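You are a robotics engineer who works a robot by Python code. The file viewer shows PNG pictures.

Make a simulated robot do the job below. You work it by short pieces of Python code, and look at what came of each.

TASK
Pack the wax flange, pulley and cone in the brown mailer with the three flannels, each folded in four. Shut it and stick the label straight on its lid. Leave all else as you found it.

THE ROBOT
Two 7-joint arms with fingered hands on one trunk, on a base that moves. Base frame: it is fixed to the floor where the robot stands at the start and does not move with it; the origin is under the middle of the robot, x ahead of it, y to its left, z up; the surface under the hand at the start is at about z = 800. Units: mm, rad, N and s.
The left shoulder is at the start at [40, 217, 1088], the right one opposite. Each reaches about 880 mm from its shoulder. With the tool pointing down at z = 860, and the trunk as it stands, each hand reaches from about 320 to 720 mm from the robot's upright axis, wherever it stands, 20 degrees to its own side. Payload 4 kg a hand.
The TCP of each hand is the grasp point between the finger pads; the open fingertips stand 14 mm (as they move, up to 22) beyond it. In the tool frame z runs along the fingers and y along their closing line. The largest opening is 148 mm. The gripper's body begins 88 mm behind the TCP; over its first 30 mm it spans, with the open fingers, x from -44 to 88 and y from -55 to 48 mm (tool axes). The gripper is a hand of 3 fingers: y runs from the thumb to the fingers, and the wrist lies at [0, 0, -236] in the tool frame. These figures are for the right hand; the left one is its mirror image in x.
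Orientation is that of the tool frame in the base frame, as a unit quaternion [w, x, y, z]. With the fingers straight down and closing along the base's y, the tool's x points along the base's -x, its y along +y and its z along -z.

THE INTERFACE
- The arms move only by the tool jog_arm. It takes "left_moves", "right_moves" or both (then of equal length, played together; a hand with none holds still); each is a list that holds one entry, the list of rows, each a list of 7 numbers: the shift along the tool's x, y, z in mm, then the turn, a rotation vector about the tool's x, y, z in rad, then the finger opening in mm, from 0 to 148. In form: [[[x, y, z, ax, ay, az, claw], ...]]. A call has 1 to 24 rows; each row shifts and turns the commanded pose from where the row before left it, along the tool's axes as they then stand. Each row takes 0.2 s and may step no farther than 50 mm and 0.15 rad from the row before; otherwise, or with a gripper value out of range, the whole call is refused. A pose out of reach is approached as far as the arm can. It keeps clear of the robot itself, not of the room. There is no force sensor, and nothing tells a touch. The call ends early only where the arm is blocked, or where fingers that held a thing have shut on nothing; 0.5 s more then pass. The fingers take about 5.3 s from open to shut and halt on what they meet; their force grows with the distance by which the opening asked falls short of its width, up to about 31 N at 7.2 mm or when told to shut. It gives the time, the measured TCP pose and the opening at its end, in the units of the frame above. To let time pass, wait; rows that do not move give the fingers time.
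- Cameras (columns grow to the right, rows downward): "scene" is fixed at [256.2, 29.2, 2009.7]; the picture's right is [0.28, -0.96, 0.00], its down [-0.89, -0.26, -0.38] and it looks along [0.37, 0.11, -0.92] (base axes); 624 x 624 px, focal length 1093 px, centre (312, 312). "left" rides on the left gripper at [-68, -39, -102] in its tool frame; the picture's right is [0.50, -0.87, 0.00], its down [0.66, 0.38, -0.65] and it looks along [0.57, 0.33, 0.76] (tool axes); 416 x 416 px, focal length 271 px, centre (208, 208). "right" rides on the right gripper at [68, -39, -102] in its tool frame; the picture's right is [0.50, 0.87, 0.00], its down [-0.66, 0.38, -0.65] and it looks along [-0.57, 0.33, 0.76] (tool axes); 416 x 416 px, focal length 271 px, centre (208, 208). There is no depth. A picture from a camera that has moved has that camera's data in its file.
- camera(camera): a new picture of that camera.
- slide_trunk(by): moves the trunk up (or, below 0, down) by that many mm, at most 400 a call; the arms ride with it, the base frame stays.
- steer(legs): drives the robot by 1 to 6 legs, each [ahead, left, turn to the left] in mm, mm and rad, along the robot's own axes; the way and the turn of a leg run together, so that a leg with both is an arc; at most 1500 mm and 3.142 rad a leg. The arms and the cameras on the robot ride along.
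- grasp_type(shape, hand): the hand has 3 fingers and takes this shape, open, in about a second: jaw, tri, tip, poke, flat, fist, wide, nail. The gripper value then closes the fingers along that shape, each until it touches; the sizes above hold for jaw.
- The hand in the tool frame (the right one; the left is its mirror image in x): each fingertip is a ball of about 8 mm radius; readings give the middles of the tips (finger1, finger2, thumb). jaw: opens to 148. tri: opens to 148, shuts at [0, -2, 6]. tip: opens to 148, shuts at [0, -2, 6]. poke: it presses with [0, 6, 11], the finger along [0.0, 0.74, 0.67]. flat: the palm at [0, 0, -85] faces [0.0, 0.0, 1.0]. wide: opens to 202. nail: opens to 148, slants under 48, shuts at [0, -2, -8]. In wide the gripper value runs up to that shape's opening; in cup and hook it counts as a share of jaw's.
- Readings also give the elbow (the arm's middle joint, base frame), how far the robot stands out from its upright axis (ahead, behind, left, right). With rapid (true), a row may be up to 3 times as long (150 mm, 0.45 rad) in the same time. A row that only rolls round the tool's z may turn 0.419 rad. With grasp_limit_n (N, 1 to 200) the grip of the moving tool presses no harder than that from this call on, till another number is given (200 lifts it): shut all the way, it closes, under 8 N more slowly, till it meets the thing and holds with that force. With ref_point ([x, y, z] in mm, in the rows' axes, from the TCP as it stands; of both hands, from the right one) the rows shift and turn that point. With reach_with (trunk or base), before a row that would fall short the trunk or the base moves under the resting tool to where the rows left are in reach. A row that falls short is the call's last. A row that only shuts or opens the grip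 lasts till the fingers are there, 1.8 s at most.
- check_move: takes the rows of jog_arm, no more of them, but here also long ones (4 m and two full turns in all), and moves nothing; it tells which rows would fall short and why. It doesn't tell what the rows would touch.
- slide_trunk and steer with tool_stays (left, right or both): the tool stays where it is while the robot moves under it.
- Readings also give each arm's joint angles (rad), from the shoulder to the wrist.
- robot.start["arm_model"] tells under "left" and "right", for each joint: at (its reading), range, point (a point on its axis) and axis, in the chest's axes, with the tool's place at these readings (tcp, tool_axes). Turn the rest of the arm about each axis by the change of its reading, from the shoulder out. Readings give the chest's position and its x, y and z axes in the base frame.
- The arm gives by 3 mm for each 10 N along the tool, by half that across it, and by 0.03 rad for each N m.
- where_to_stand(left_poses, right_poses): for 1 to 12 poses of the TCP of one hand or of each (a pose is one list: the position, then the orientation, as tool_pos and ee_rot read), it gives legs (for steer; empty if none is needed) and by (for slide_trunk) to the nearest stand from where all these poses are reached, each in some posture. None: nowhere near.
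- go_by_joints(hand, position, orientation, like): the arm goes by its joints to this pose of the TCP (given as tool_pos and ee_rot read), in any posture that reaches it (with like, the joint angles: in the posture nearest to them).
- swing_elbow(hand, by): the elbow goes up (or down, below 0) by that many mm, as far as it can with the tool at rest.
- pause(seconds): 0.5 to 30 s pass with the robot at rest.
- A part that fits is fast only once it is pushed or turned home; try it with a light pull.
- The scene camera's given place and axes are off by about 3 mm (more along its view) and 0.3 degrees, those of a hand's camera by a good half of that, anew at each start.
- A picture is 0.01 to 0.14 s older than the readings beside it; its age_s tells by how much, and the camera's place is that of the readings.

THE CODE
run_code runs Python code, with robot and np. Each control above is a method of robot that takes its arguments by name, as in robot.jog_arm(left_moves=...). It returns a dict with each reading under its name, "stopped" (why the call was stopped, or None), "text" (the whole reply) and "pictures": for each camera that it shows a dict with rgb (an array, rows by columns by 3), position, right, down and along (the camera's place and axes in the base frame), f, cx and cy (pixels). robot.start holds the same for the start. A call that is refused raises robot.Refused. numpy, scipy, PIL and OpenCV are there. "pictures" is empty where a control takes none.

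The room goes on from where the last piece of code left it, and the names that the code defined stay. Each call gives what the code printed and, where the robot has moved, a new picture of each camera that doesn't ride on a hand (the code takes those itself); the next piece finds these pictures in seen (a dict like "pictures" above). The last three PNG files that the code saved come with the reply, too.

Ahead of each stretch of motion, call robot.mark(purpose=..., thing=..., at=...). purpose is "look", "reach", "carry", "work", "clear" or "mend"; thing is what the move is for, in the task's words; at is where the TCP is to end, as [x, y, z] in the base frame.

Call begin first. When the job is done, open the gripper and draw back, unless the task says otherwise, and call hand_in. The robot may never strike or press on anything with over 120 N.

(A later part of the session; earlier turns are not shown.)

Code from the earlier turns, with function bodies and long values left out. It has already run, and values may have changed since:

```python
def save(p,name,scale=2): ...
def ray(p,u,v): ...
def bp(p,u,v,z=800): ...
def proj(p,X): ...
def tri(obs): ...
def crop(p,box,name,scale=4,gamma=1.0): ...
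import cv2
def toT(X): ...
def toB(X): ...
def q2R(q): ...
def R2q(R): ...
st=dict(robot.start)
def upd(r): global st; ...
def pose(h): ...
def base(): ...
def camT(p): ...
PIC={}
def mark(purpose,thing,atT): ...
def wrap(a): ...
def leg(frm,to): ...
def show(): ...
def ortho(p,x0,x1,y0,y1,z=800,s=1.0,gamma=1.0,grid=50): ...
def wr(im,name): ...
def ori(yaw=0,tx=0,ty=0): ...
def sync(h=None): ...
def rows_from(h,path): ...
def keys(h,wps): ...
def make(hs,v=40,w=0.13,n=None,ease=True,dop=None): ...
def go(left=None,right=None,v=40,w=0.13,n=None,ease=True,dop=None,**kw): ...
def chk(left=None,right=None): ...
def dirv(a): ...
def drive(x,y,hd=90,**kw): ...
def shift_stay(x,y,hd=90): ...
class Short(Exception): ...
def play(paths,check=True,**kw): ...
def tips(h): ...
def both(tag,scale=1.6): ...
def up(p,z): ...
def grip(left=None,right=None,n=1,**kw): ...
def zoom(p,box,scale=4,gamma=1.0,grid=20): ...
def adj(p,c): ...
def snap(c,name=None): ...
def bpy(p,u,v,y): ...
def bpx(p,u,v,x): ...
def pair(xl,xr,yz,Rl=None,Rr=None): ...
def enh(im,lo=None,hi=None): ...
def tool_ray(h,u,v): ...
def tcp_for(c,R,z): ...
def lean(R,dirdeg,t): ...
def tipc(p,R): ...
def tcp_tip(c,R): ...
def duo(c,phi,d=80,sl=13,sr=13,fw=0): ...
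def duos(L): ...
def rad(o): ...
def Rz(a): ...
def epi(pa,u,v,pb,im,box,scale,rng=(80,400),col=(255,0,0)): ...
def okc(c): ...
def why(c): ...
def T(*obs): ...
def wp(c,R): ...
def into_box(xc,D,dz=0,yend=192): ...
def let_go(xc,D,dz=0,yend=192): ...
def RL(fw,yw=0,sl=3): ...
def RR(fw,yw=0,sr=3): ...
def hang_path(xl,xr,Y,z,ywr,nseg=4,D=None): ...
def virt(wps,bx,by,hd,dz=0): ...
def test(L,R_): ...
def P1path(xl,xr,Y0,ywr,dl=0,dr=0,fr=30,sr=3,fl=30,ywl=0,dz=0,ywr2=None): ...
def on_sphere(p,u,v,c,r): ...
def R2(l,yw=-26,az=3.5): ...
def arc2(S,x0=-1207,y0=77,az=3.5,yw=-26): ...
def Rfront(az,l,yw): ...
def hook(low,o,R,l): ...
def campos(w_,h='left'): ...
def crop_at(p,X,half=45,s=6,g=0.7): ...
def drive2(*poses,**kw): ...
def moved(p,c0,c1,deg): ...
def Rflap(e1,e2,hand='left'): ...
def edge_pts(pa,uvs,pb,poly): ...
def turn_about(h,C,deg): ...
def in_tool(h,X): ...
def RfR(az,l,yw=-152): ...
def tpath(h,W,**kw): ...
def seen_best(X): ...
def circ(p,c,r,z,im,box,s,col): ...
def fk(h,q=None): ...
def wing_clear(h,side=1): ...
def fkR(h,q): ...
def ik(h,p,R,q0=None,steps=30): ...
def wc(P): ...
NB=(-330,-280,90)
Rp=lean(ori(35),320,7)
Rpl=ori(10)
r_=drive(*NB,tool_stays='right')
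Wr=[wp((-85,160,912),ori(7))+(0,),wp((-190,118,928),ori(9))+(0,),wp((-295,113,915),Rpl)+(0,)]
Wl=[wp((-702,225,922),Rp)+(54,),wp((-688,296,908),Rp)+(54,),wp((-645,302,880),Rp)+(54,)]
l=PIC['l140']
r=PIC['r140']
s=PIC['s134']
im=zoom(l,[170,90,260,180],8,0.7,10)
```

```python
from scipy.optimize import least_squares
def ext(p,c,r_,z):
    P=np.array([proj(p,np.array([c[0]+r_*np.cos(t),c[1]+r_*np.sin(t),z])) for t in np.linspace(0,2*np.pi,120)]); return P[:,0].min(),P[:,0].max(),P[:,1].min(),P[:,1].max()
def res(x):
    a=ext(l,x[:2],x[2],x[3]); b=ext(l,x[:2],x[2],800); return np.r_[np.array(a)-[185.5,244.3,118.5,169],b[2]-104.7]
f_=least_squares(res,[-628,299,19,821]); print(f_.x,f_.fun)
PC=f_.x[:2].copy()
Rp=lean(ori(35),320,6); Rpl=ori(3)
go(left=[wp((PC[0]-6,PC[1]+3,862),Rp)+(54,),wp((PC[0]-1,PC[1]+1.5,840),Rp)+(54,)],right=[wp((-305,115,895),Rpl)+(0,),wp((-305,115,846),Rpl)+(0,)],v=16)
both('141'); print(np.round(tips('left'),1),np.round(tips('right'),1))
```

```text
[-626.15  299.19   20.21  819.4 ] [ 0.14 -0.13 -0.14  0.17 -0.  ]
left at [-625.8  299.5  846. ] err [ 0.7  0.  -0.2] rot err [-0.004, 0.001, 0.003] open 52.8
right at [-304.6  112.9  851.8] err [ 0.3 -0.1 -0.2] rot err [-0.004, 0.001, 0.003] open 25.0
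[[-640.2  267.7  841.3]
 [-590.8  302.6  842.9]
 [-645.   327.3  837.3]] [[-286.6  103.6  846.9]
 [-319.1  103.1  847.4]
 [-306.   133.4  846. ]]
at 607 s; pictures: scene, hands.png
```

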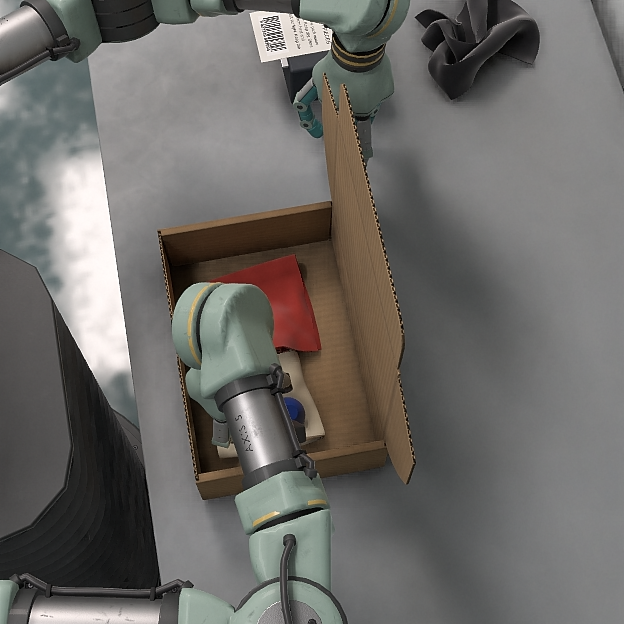

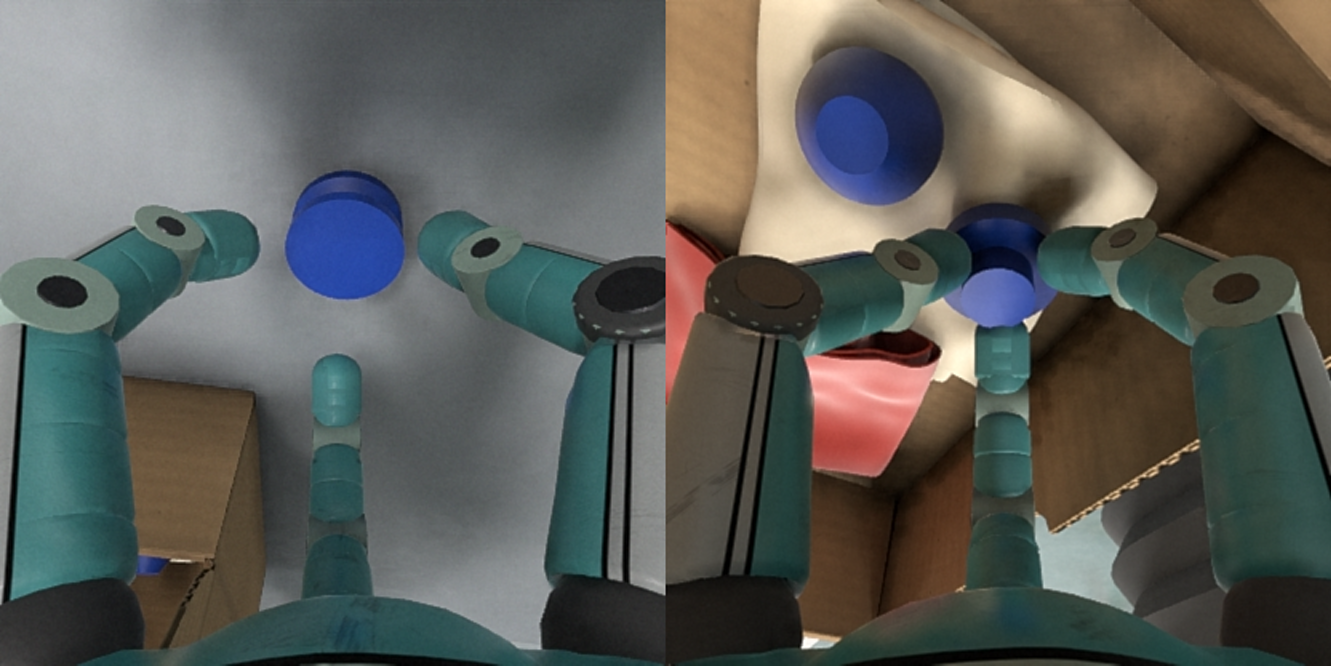

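```python
l1=PIC['l141']; print(T((l,215,143.8),(l1,215.3,153.7)),bp(l1,215.3,153.7,819.6))
Rp=lean(ori(35),320,5)
cP=np.array([PC[0]-1.5,PC[1]+1.5,810.8])
go(left=[wp(cP,Rp)+(54,)],right=[wp((-305,115,835),Rpl)+(0,)],v=10)
both('142'); print(np.round(tips('left'),1),tips('left').mean(0),np.round(tips('right'),1))
```

```text
[-599.  299.  774.] err 0.2 from left 77
[-598.61  299.13  773.73] [-629.44  298.89  819.6 ]
left at [-626.   300.2  817.9] err [0.9 0.8 1. ] rot err [0.003, -0.001, 0.001] open 53.0
right at [-304.4  112.5  841.1] err [ 0.5 -0.5  0.1] rot err [-0.004, 0.001, 0.001] open 25.0
[[-640.6  268.5  812.8]
 [-591.   303.2  814.5]
 [-645.2  328.2  809.9]] [-625.6   299.98  812.38] [[-286.5  103.1  836.2]
 [-319.   102.7  836.7]
 [-305.8  132.3  835.9]]
at 608 s; pictures: scene, hands.png
```

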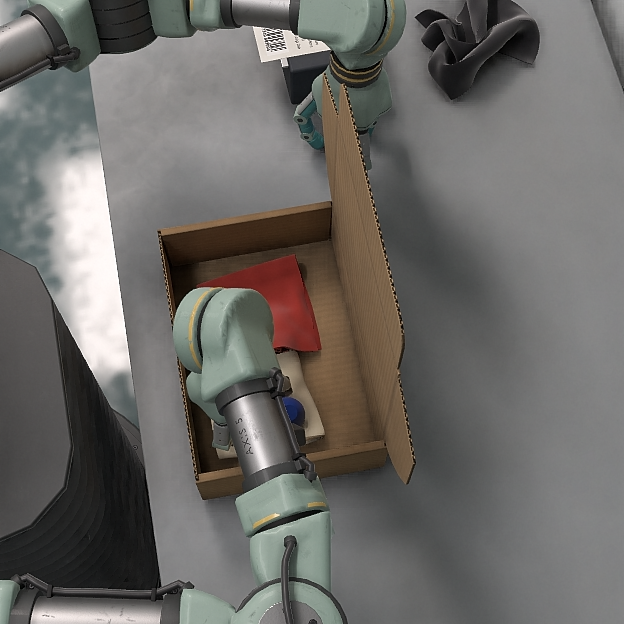

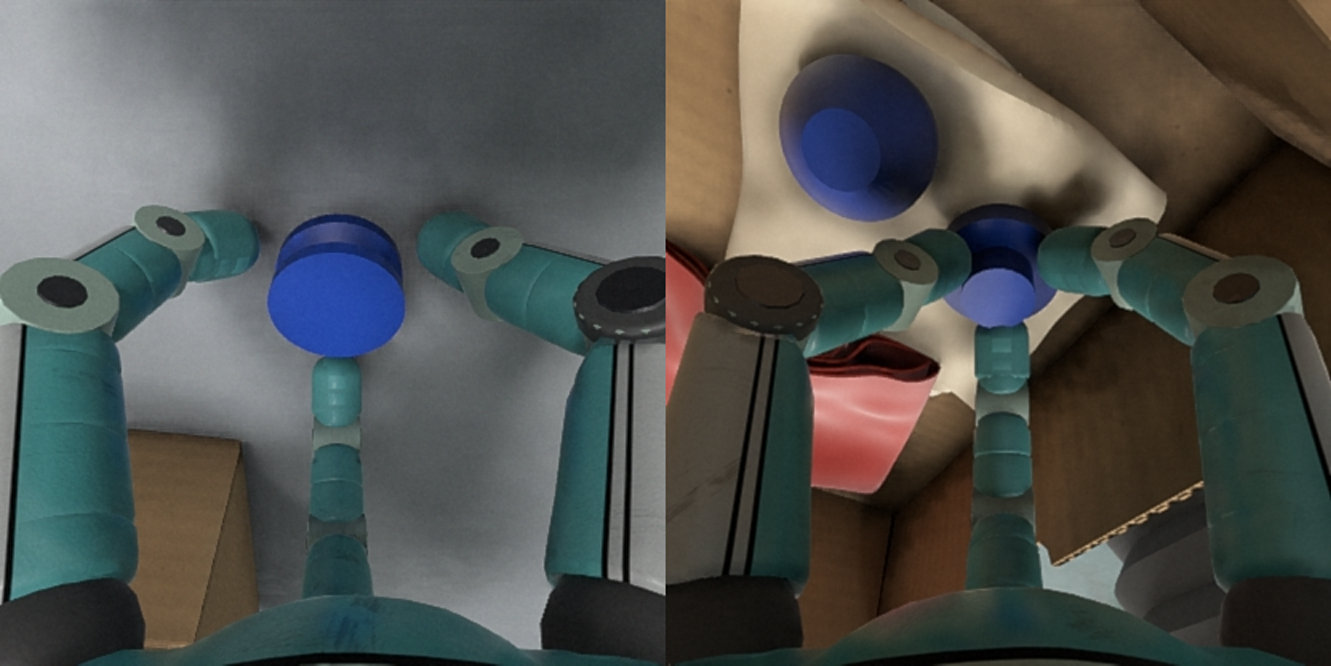

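```python
l2=PIC['l142']; print(bp(l2,210,190,819.6), np.round(tips('left').mean(0),1))
mark('reach','pulley',wp(cP,Rp)[0])
grip(left=0,right=37,grasp_limit_n=5)
both('143'); print(np.round(tips('left'),1),tips('left').mean(0),np.round(tips('right'),1))
```

```text
[-628.35  298.81  819.6 ] [-625.6  300.   812.4]
left at [-626.3  300.   816.8] err [ 0.6  0.6 -0.1] rot err [0.002, -0.001, 0.002] open 35.2
right at [-304.4  112.5  840.7] err [ 0.5 -0.5 -0.3] rot err [-0.004, 0.001, 0.003] open 36.6
[[-636.3  276.9  812.9]
 [-603.3  302.1  813.2]
 [-639.9  319.6  810.3]] [-626.54  299.5   812.16] [[-280.5  100.4  834.5]
 [-327.1   98.1  835.4]
 [-306.1  139.8  835. ]]
at 609 s; pictures: scene, hands.png
```

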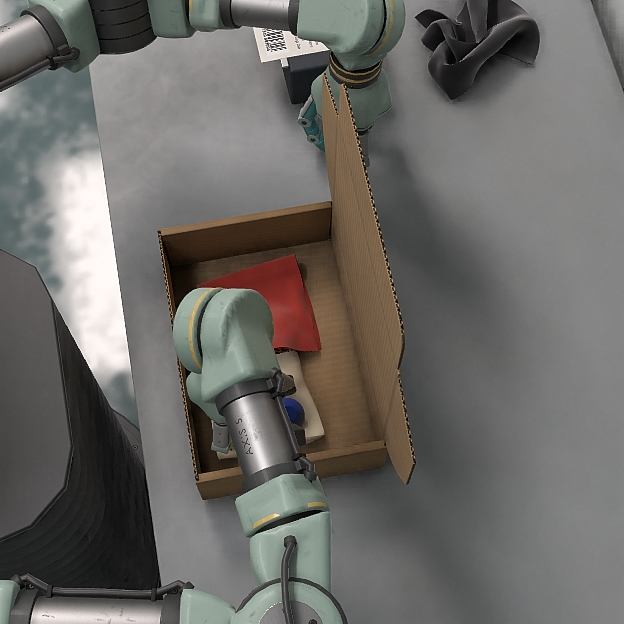

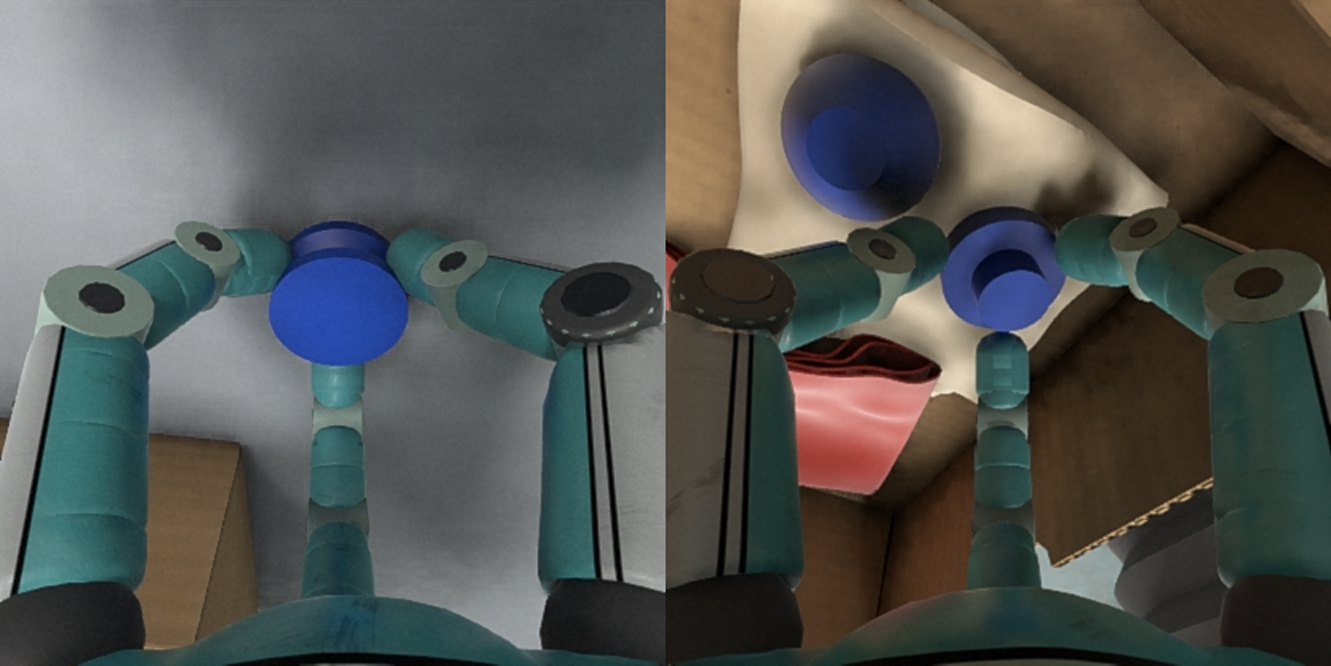

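```python
mark('carry','pulley',(-343,150,836))
go(left=[wp(cP+[-2,1,22],Rp)+(0,)],right=[wp((-305,115,862),Rpl)+(37,)],v=8)
assert st['left_opening']>25
Rpp=ori(84)
Wl=[wp((-650,303,885),Rp)+(0,),wp((-692,280,918),lean(ori(38),320,4))+(0,),wp((-680,185,926),ori(50))+(0,),wp((-560,143,930),ori(68))+(0,),wp((-400,147,928),ori(82))+(0,),wp((-346,150,900),Rpp)+(0,)]
Wr=[wp((-303,115,920),Rpl)+(37,),wp((-255,112,950),Rpl)+(39,),wp((-190,110,962),ori(2))+(41,),wp((-125,110,968),ori(1))+(43,),wp((-90,110,970),ori(0))+(45,),wp((-85,110,970),ori(0))+(45,)]
go(left=Wl,right=Wr,v=30)
both('144'); print(np.round(tips('left'),1))
```

```text
left at [-628.   300.9  838.4] err [ 0.9  0.5 -0.5] rot err [0.002, -0.001, 0.002] open 34.8
right at [-304.2  113.   867.6] err [ 0.7  0.  -0.4] rot err [-0.004, 0.001, 0.003] open 36.6
left at [-342.9  150.3  906.3] err [1.1 0.5 0.3] rot err [-0.002, -0.001, -0.003] open 35.2
right at [-84.  107.8 975.9] err [ 1.  -0.2 -0.1] rot err [-0.003, 0.005, 0.002] open 43.6
[[-332.5  127.4  902. ]
 [-329.7  168.5  899.5]
 [-367.1  152.9  901.8]]
at 616 s; pictures: scene, hands.png
```

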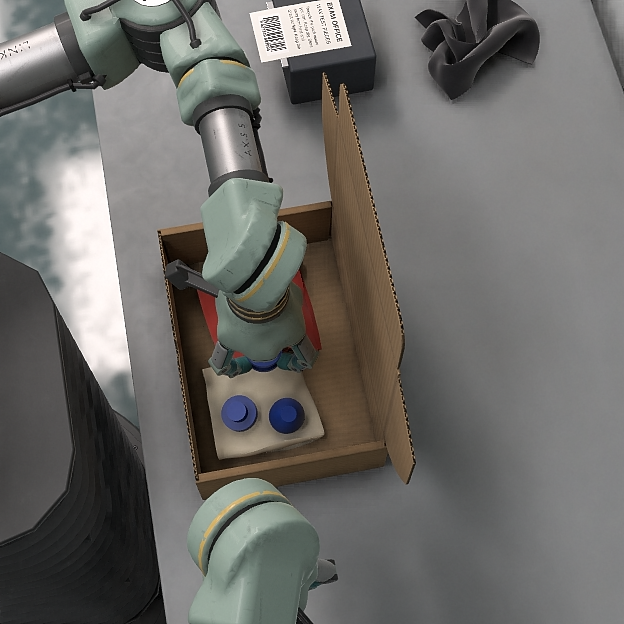

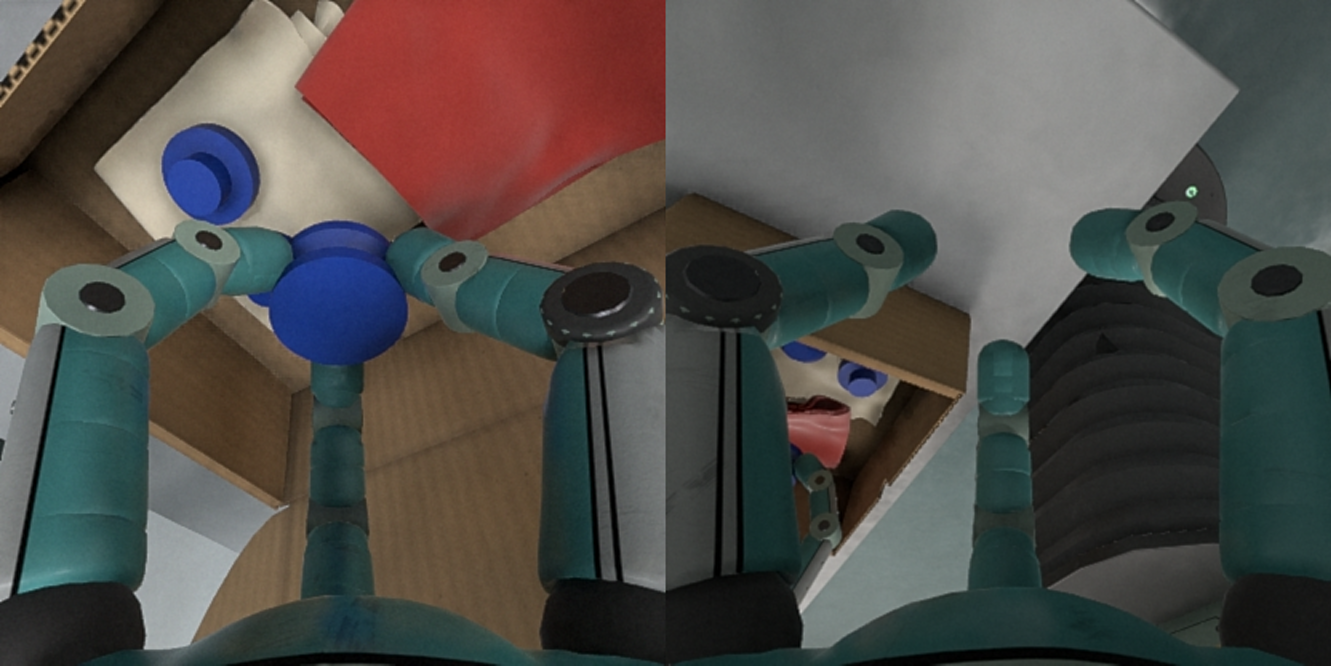

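```python
l=PIC['l144']; s=snap('scene','s144'); r=PIC['r144']
print('flange hub',T((l,197/1.6,187/1.6),(s,236.5,411)))
print('cone top',T((PIC['r143'],(845-666)/1.6,148/1.6),(s,290,413)))
print('red front corner',T((l,298/1.6,88/1.6),(PIC['r143'],(940-666)/1.6,374/1.6)))
for u,v in [(298,88),(350,150),(410,212),(470,238)]: print([np.round(bp(l,u/1.6,v/1.6,z)[:2]).tolist() for z in (825,835,845)])
im=zoom(PIC['s134'],[180,320,340,480],6,0.8,20)
for cc,rr,z in [((-343,148),20,822),((-304,111),20,828),((-294,166),20,820)]: circ(s,cc,rr,z,im,np.array([180,320,340,480]),6,(0,255,0))
im2=zoom(s,[180,320,340,480],6,0.8,20)
for cc,rr,z in [((-343,148),20,822),((-304,111),20,828),((-294,166),20,820)]: circ(s,cc,rr,z,im2,np.array([180,320,340,480]),6,(0,255,0))
wr(np.hstack([im,im2]),'z1.png')
```

```text
[-303.  109.  840.] err 0.1 from left 88
flange hub [-303.01  108.79  840.36]
[-295.  168.  823.] err 0.3 from left 98
cone top [-294.69  167.59  822.93]
[-355.  107.  825.] err 0.1 from left 93
red front corner [-354.93  107.1   825.18]
[[-355.0, 107.0], [-357.0, 106.0], [-358.0, 105.0]]
[[-358.0, 137.0], [-359.0, 135.0], [-361.0, 132.0]]
[[-364.0, 176.0], [-365.0, 171.0], [-367.0, 166.0]]
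[[-380.0, 204.0], [-381.0, 197.0], [-381.0, 191.0]]
at 616 s; pictures: z1.png
```

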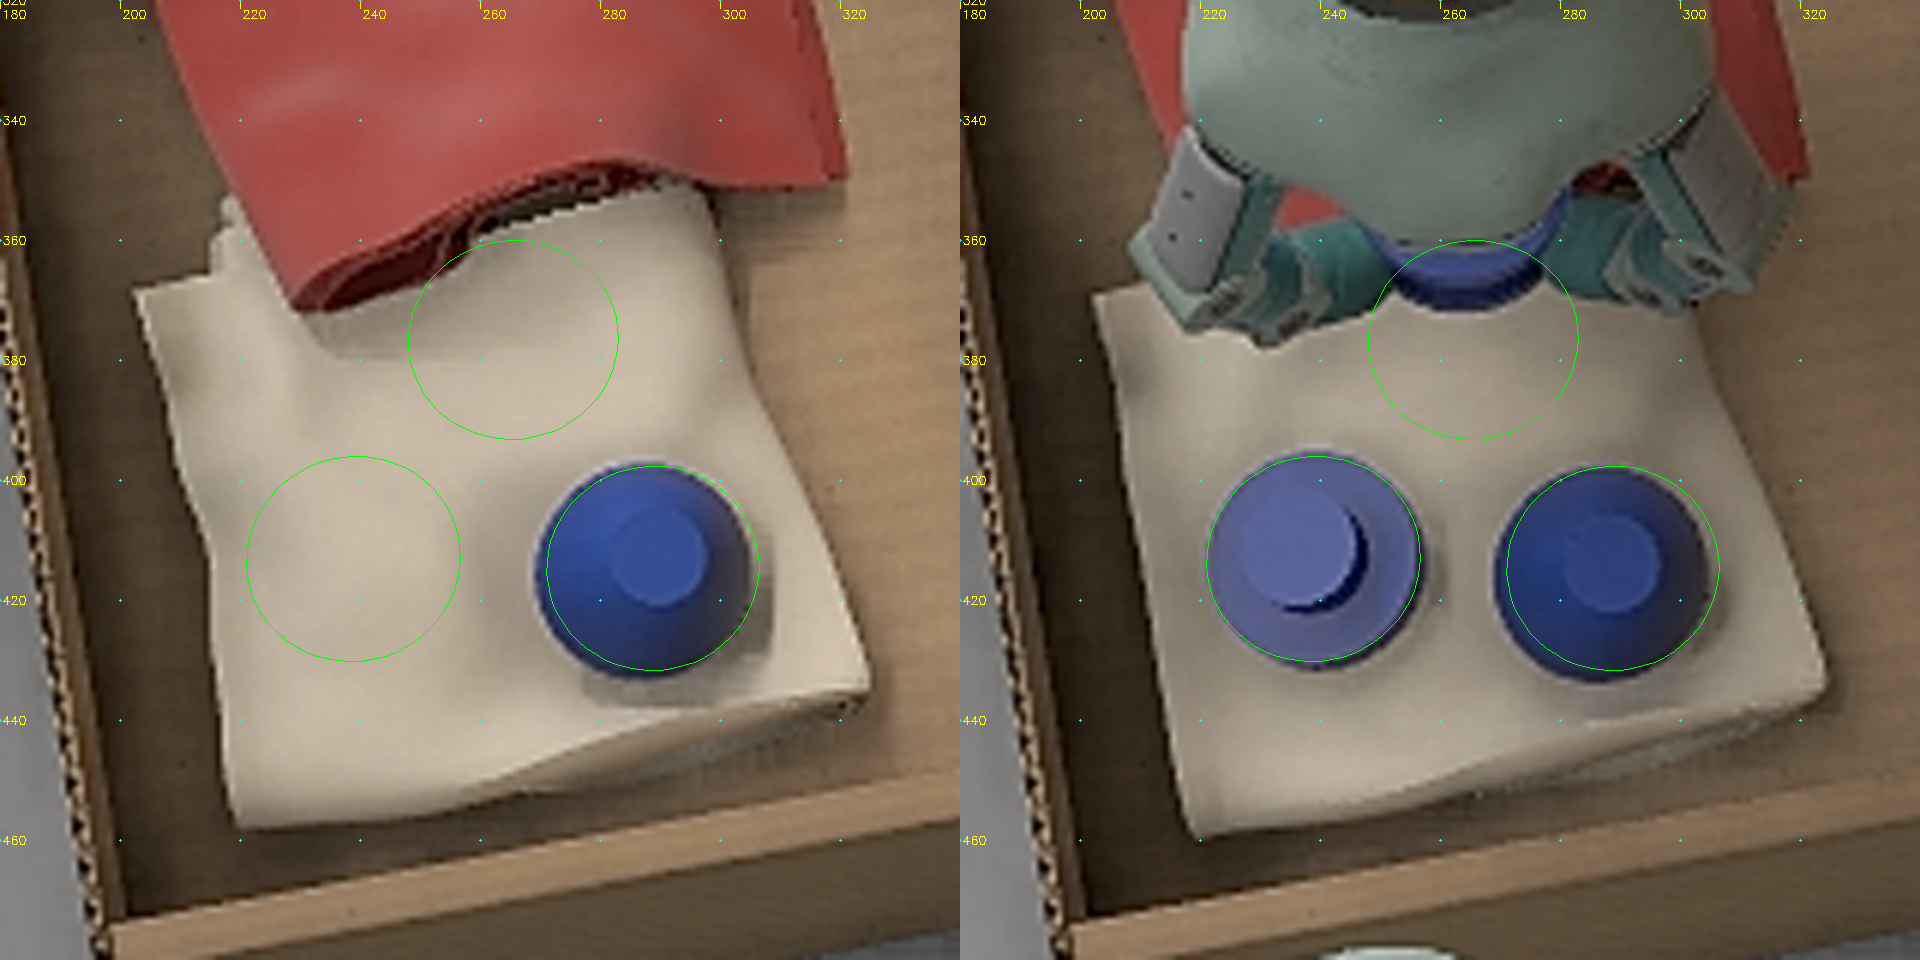

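```python
Rpp=ori(77)
mark('carry','pulley',(-340,147,835))
go(left=[wp((-342.5,147.5,865),Rpp)+(0,),wp((-342.5,147,828),Rpp)+(0,)],v=14)
print(np.round(tips('left'),1),tips('left').mean(0))
l=snap('left','l145'); wr(zoom(l,[60,0,360,300],3,0.7,20),'z1.png')
```

```text
left at [-339.7  147.3  834. ] err [0.8 0.7 0. ] rot err [0.003, 0.003, 0.002] open 34.6
[[-332.6  124.   827.5]
 [-324.5  163.9  827.2]
 [-363.4  152.7  829.6]] [-340.16  146.88  828.1 ]
at 618 s; pictures: scene, z1.png
```

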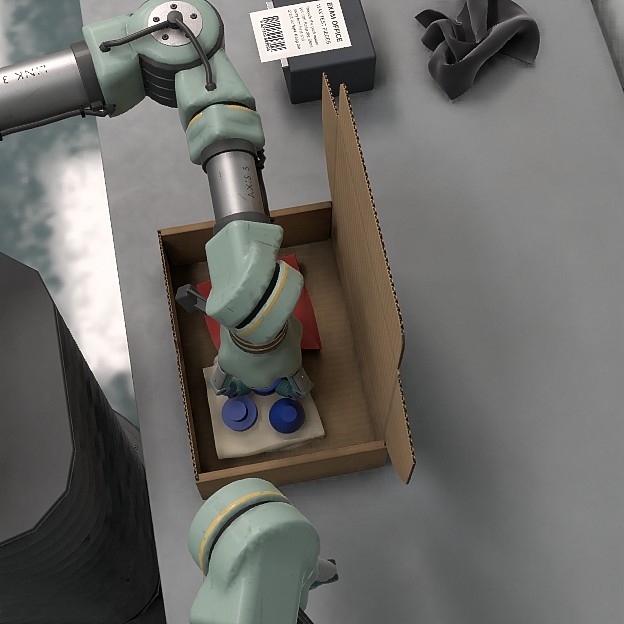

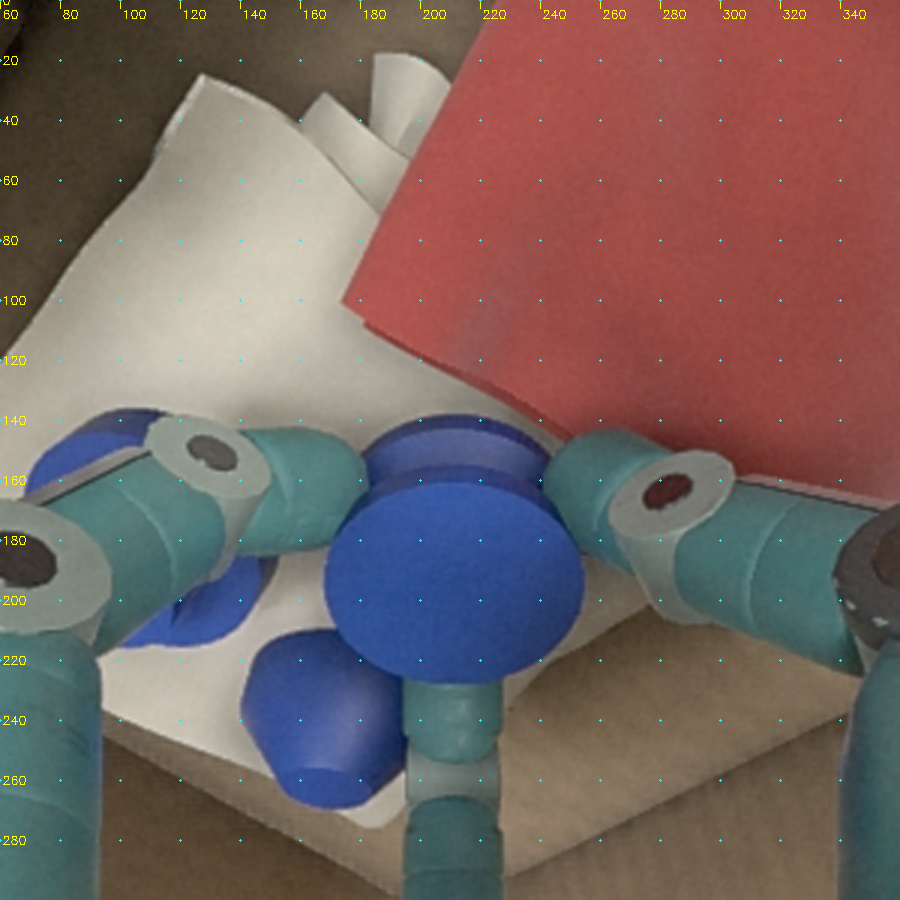

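```python
mark('clear','pulley',(-400,130,960))
grip(left=47)
go(left=[wp((-342.5,147,862),Rpp)+(47,),wp((-352,143,915),ori(74))+(47,),wp((-420,125,955),ori(60))+(45,)],v=22)
s=snap('scene','s146'); both('146')
wr(np.hstack([zoom(s,[180,300,340,470],5,0.8,20),zoom(s,[395,0,565,170],5,0.5,20)]),'z1.png')
```

```text
left at [-339.4  147.   834. ] err [1.1 0.5 0. ] rot err [0.003, 0.003, 0.002] open 46.4
left at [-417.5  124.3  961.2] err [0.7 0.3 0.2] rot err [0.001, -0.002, -0.003] open 44.4
at 621 s; pictures: scene, hands.png, z1.png
```

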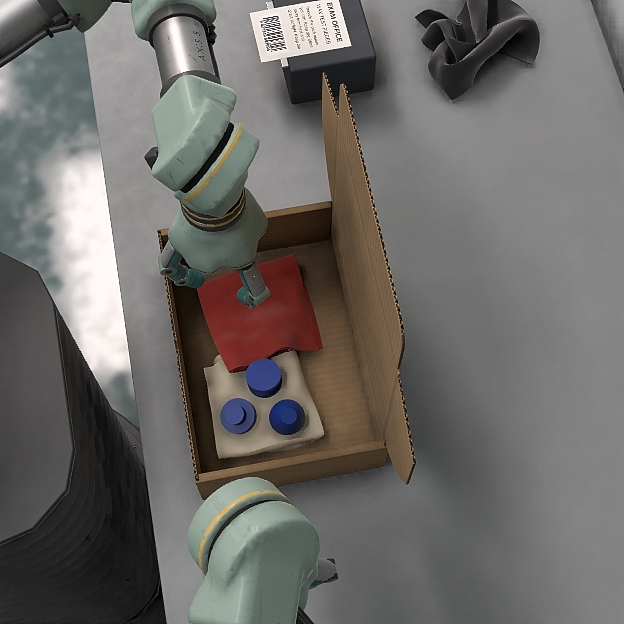

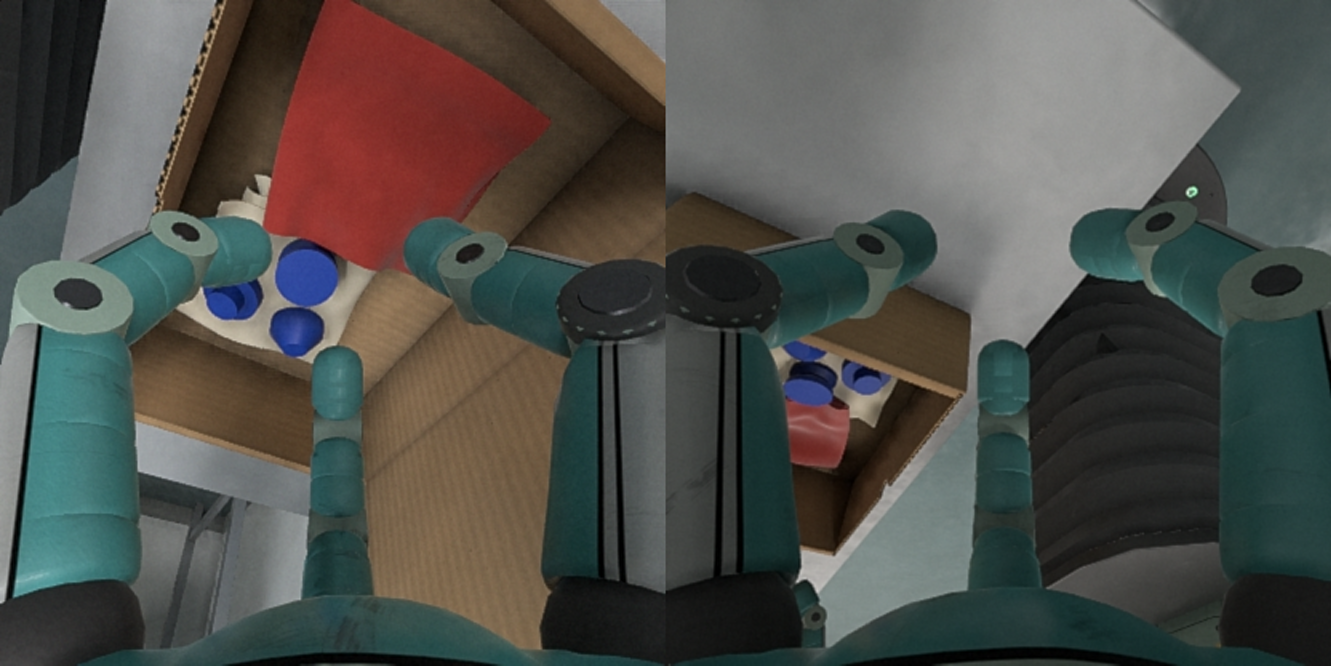

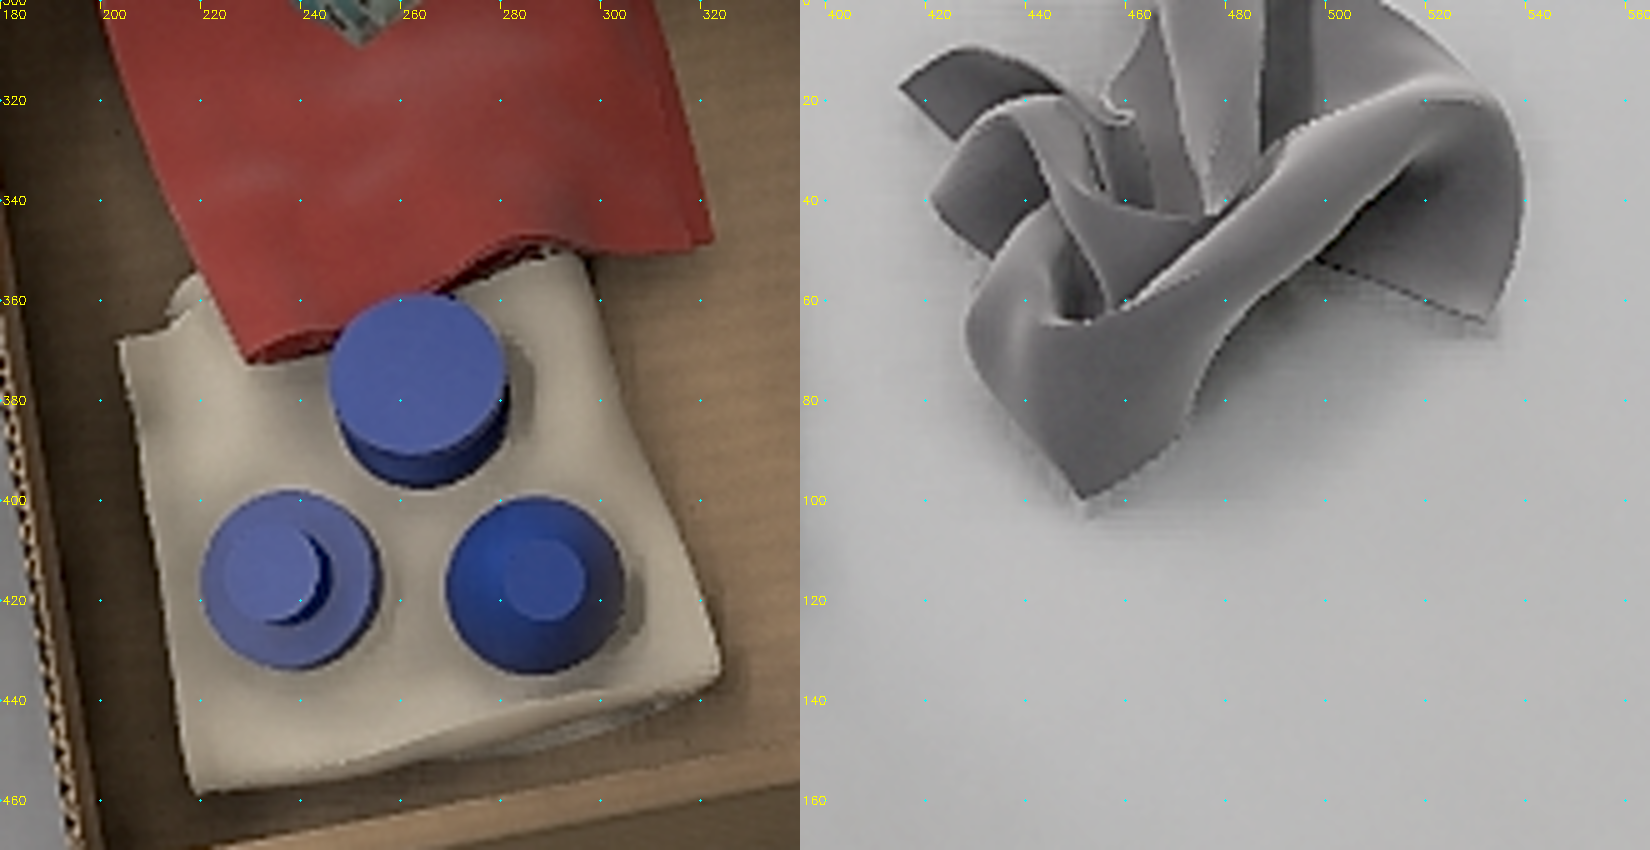

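```python
for nm,(u,v) in dict(A=(452,100),e1=(428,65),e2=(472,85),e3=(480,65),B=(533,64),D=(415,17)).items(): print(nm,np.round(bp(s,u,v,803)))
GB=(-590,-254,60)
b=base()
def ride(p,B):
    b=base(); Rd=Rz(B[2]-np.degrees(b[2])); return Rd@(np.array(p)-[b[0],b[1],0])+[B[0],B[1],0]
print(ride(pose('left')[0],GB),ride(pose('right')[0],GB),[np.round(ride(p_,GB)).tolist() for p_ in fk('left')[3:6]])
W=[wp((-640,150,950),ori(28))+(45,),wp((-730,260,945),ori(25))+(45,),wp((-725,420,920),ori(20))+(45,),wp((-705,457,807),ori(20))+(45,),wp((-705,457,950),ori(20))+(0,),wp((-850,400,1150),ori(10))+(0,)]
print(test(virt(W,*GB),None))
```

```text
A [-675.  450.  803.]
e1 [-734.  432.  803.]
e2 [-693.  481.  803.]
e3 [-721.  499.  803.]
B [-709.  568.  803.]
D [-811.  433.  803.]
[-455.14  140.93  961.2 ] [-178.51  -45.04  975.7 ] [[-713.0, 245.0, 1161.0], [-622.0, 228.0, 1179.0], [-459.0, 136.0, 1199.0]]
(False, [('left ', 'row 6 (row 6: joint 5 at its end (1 is at the shoulder); short by 51.0')])
at 621 s; pictures: scene
```

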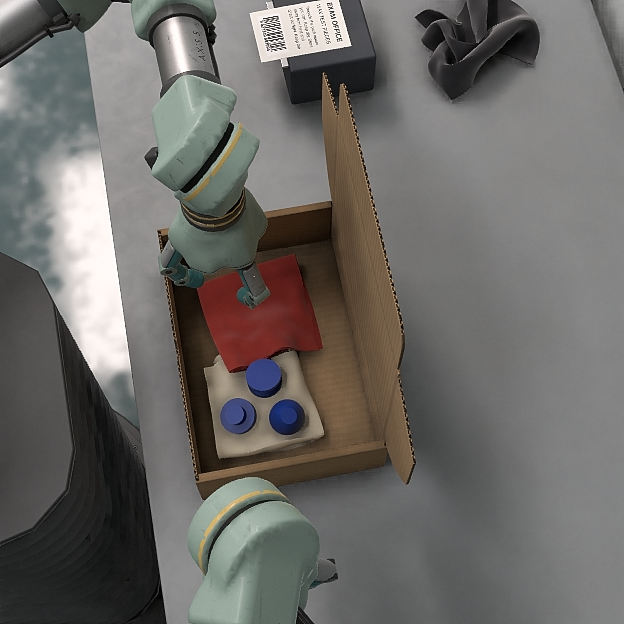

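```python
mark('reach','grey flannel',(-703,455,814))
go(left=virt([wp((-735,195,955),ori(24))+(45,)],*GB),v=38)
r_=drive(*GB); print(r_.get('stopped')); show()
print(np.round(fk('left')[2:6]))
both('147')
```

```text
left at [-682.9   24.7  961.4] err [ 0.5 -0.1  0.4] rot err [0.001, 0.002, 0.0] open 44.4
None
t 626.2 base [-594. -254.] 60.2 chest z 1086.7
left [-740.4  190.4  961.1] y [ 0.41 -0.91  0.  ] z [-0. -0. -1.] open 44.4 jaw q [1.805, 1.316, -1.391, 2.327, 2.737, -2.295, -0.305] elb [-1008.   160.  1121.]
right [-185.8  -45.8  976. ] y [-0.51 -0.86  0.  ] z [-0. -0. -1.] open 43.6 jaw q [1.899, 0.97, -1.539, 2.152, -1.977, 2.124, 0.496] elb [ -34. -278. 1163.]
[[ -846.   -37.  1094.]
 [-1010.   160.  1120.]
 [ -926.   187.  1152.]
 [ -743.   186.  1199.]]
at 626 s; pictures: scene, hands.png
```

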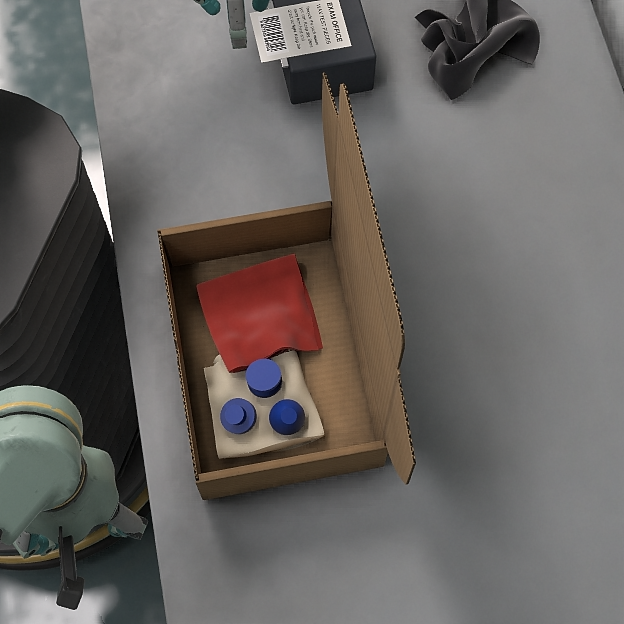

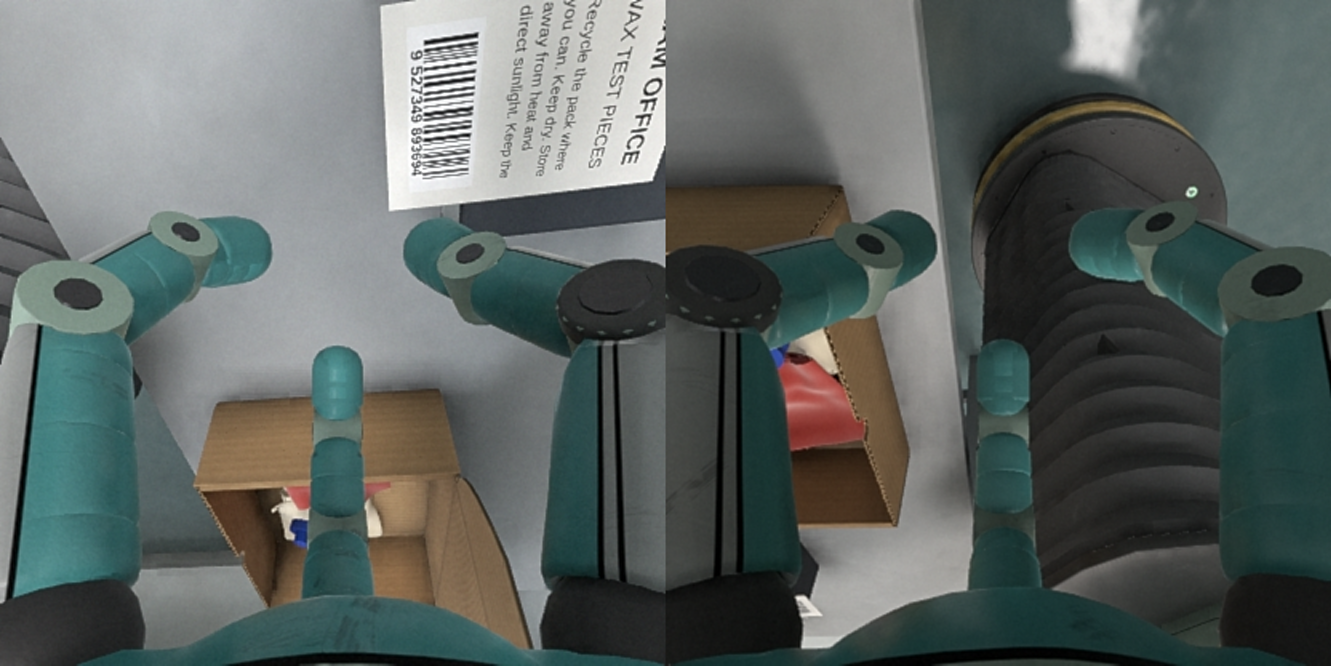

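```python
go(left=[wp((-735,330,945),ori(24))+(45,),wp((-722,425,925),ori(24))+(45,),wp((-712,453,885),ori(24))+(45,)],v=34)
l=snap('left','l148'); s=snap('scene','s148')
wr(np.hstack([zoom(l,[0,0,416,416],2.2,0.6,20)[:900],ortho(PIC['s146'],-900,-600,370,670,805,3,0.5,25)[:900]]),'z1.png'); print(np.round(fk('left')[2:6]))
```

```text
left at [-710.9  450.8  891. ] err [ 0.3 -0.4  0. ] rot err [-0.004, 0.0, 0.003] open 44.4
[[-809.  -12. 1079.]
 [-884.  234. 1068.]
 [-843.  317. 1085.]
 [-714.  447. 1130.]]
at 629 s; pictures: scene, z1.png
```

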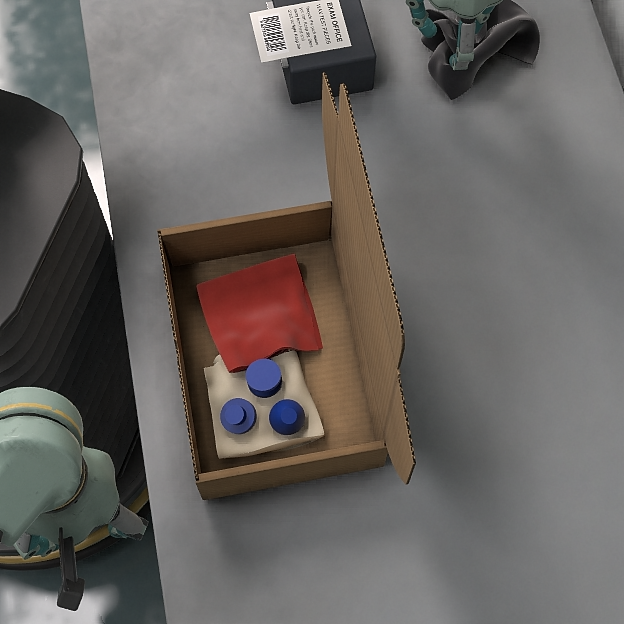

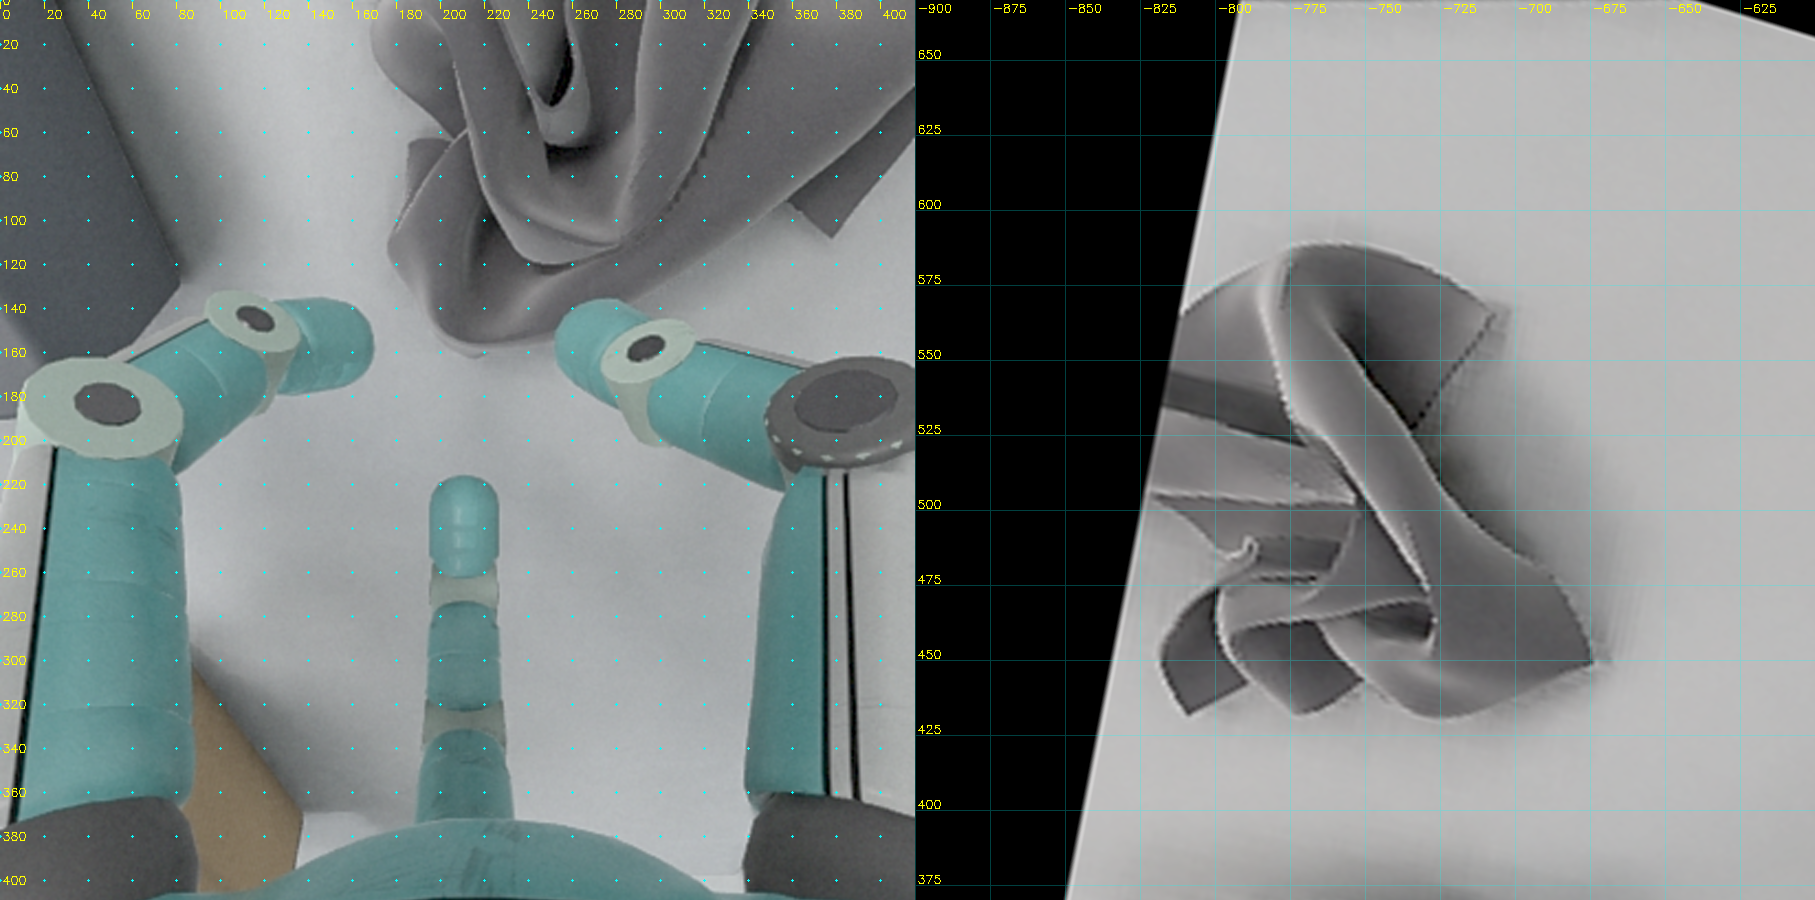

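```python
s=PIC['s146']
print('A',T((l,214,162),(s,452,100)))
print('B',T((l,378,108),(s,533,64)))
box=np.array([395,0,565,170]); im=zoom(s,box,5,0.5,20)
cols=[(255,0,0),(0,255,0),(0,0,255),(255,0,255),(255,128,0)]
pts=[(245,121),(280,112),(176,112),(195,148),(250,66)]
im2=zoom(l,[160,0,330,170],5,0.6,20)
for (u,v),c_ in zip(pts,cols):
    o,d=ray(l,u,v)
    for z in range(800,871,10):
        X=o+d*(z-o[2])/d[2]; q=(proj(s,X)-box[:2])*5; cv2.circle(im,(int(q[0]),int(q[1])),3,c_,-1)
        if z%20==0: cv2.putText(im,str(z),(int(q[0])+3,int(q[1])),cv2.FONT_HERSHEY_SIMPLEX,0.4,c_,1)
    cv2.circle(im2,((u-160)*5,v*5),5,c_,-1)
wr(np.hstack([im,im2]),'z1.png')
```

```text
[-674.  449.  805.] err 0.4 from left 94
A [-674.26  449.5   804.64]
[-707.  566.  806.] err 0.7 from left 143
B [-706.66  566.06  806.19]
at 629 s; pictures: z1.png
```

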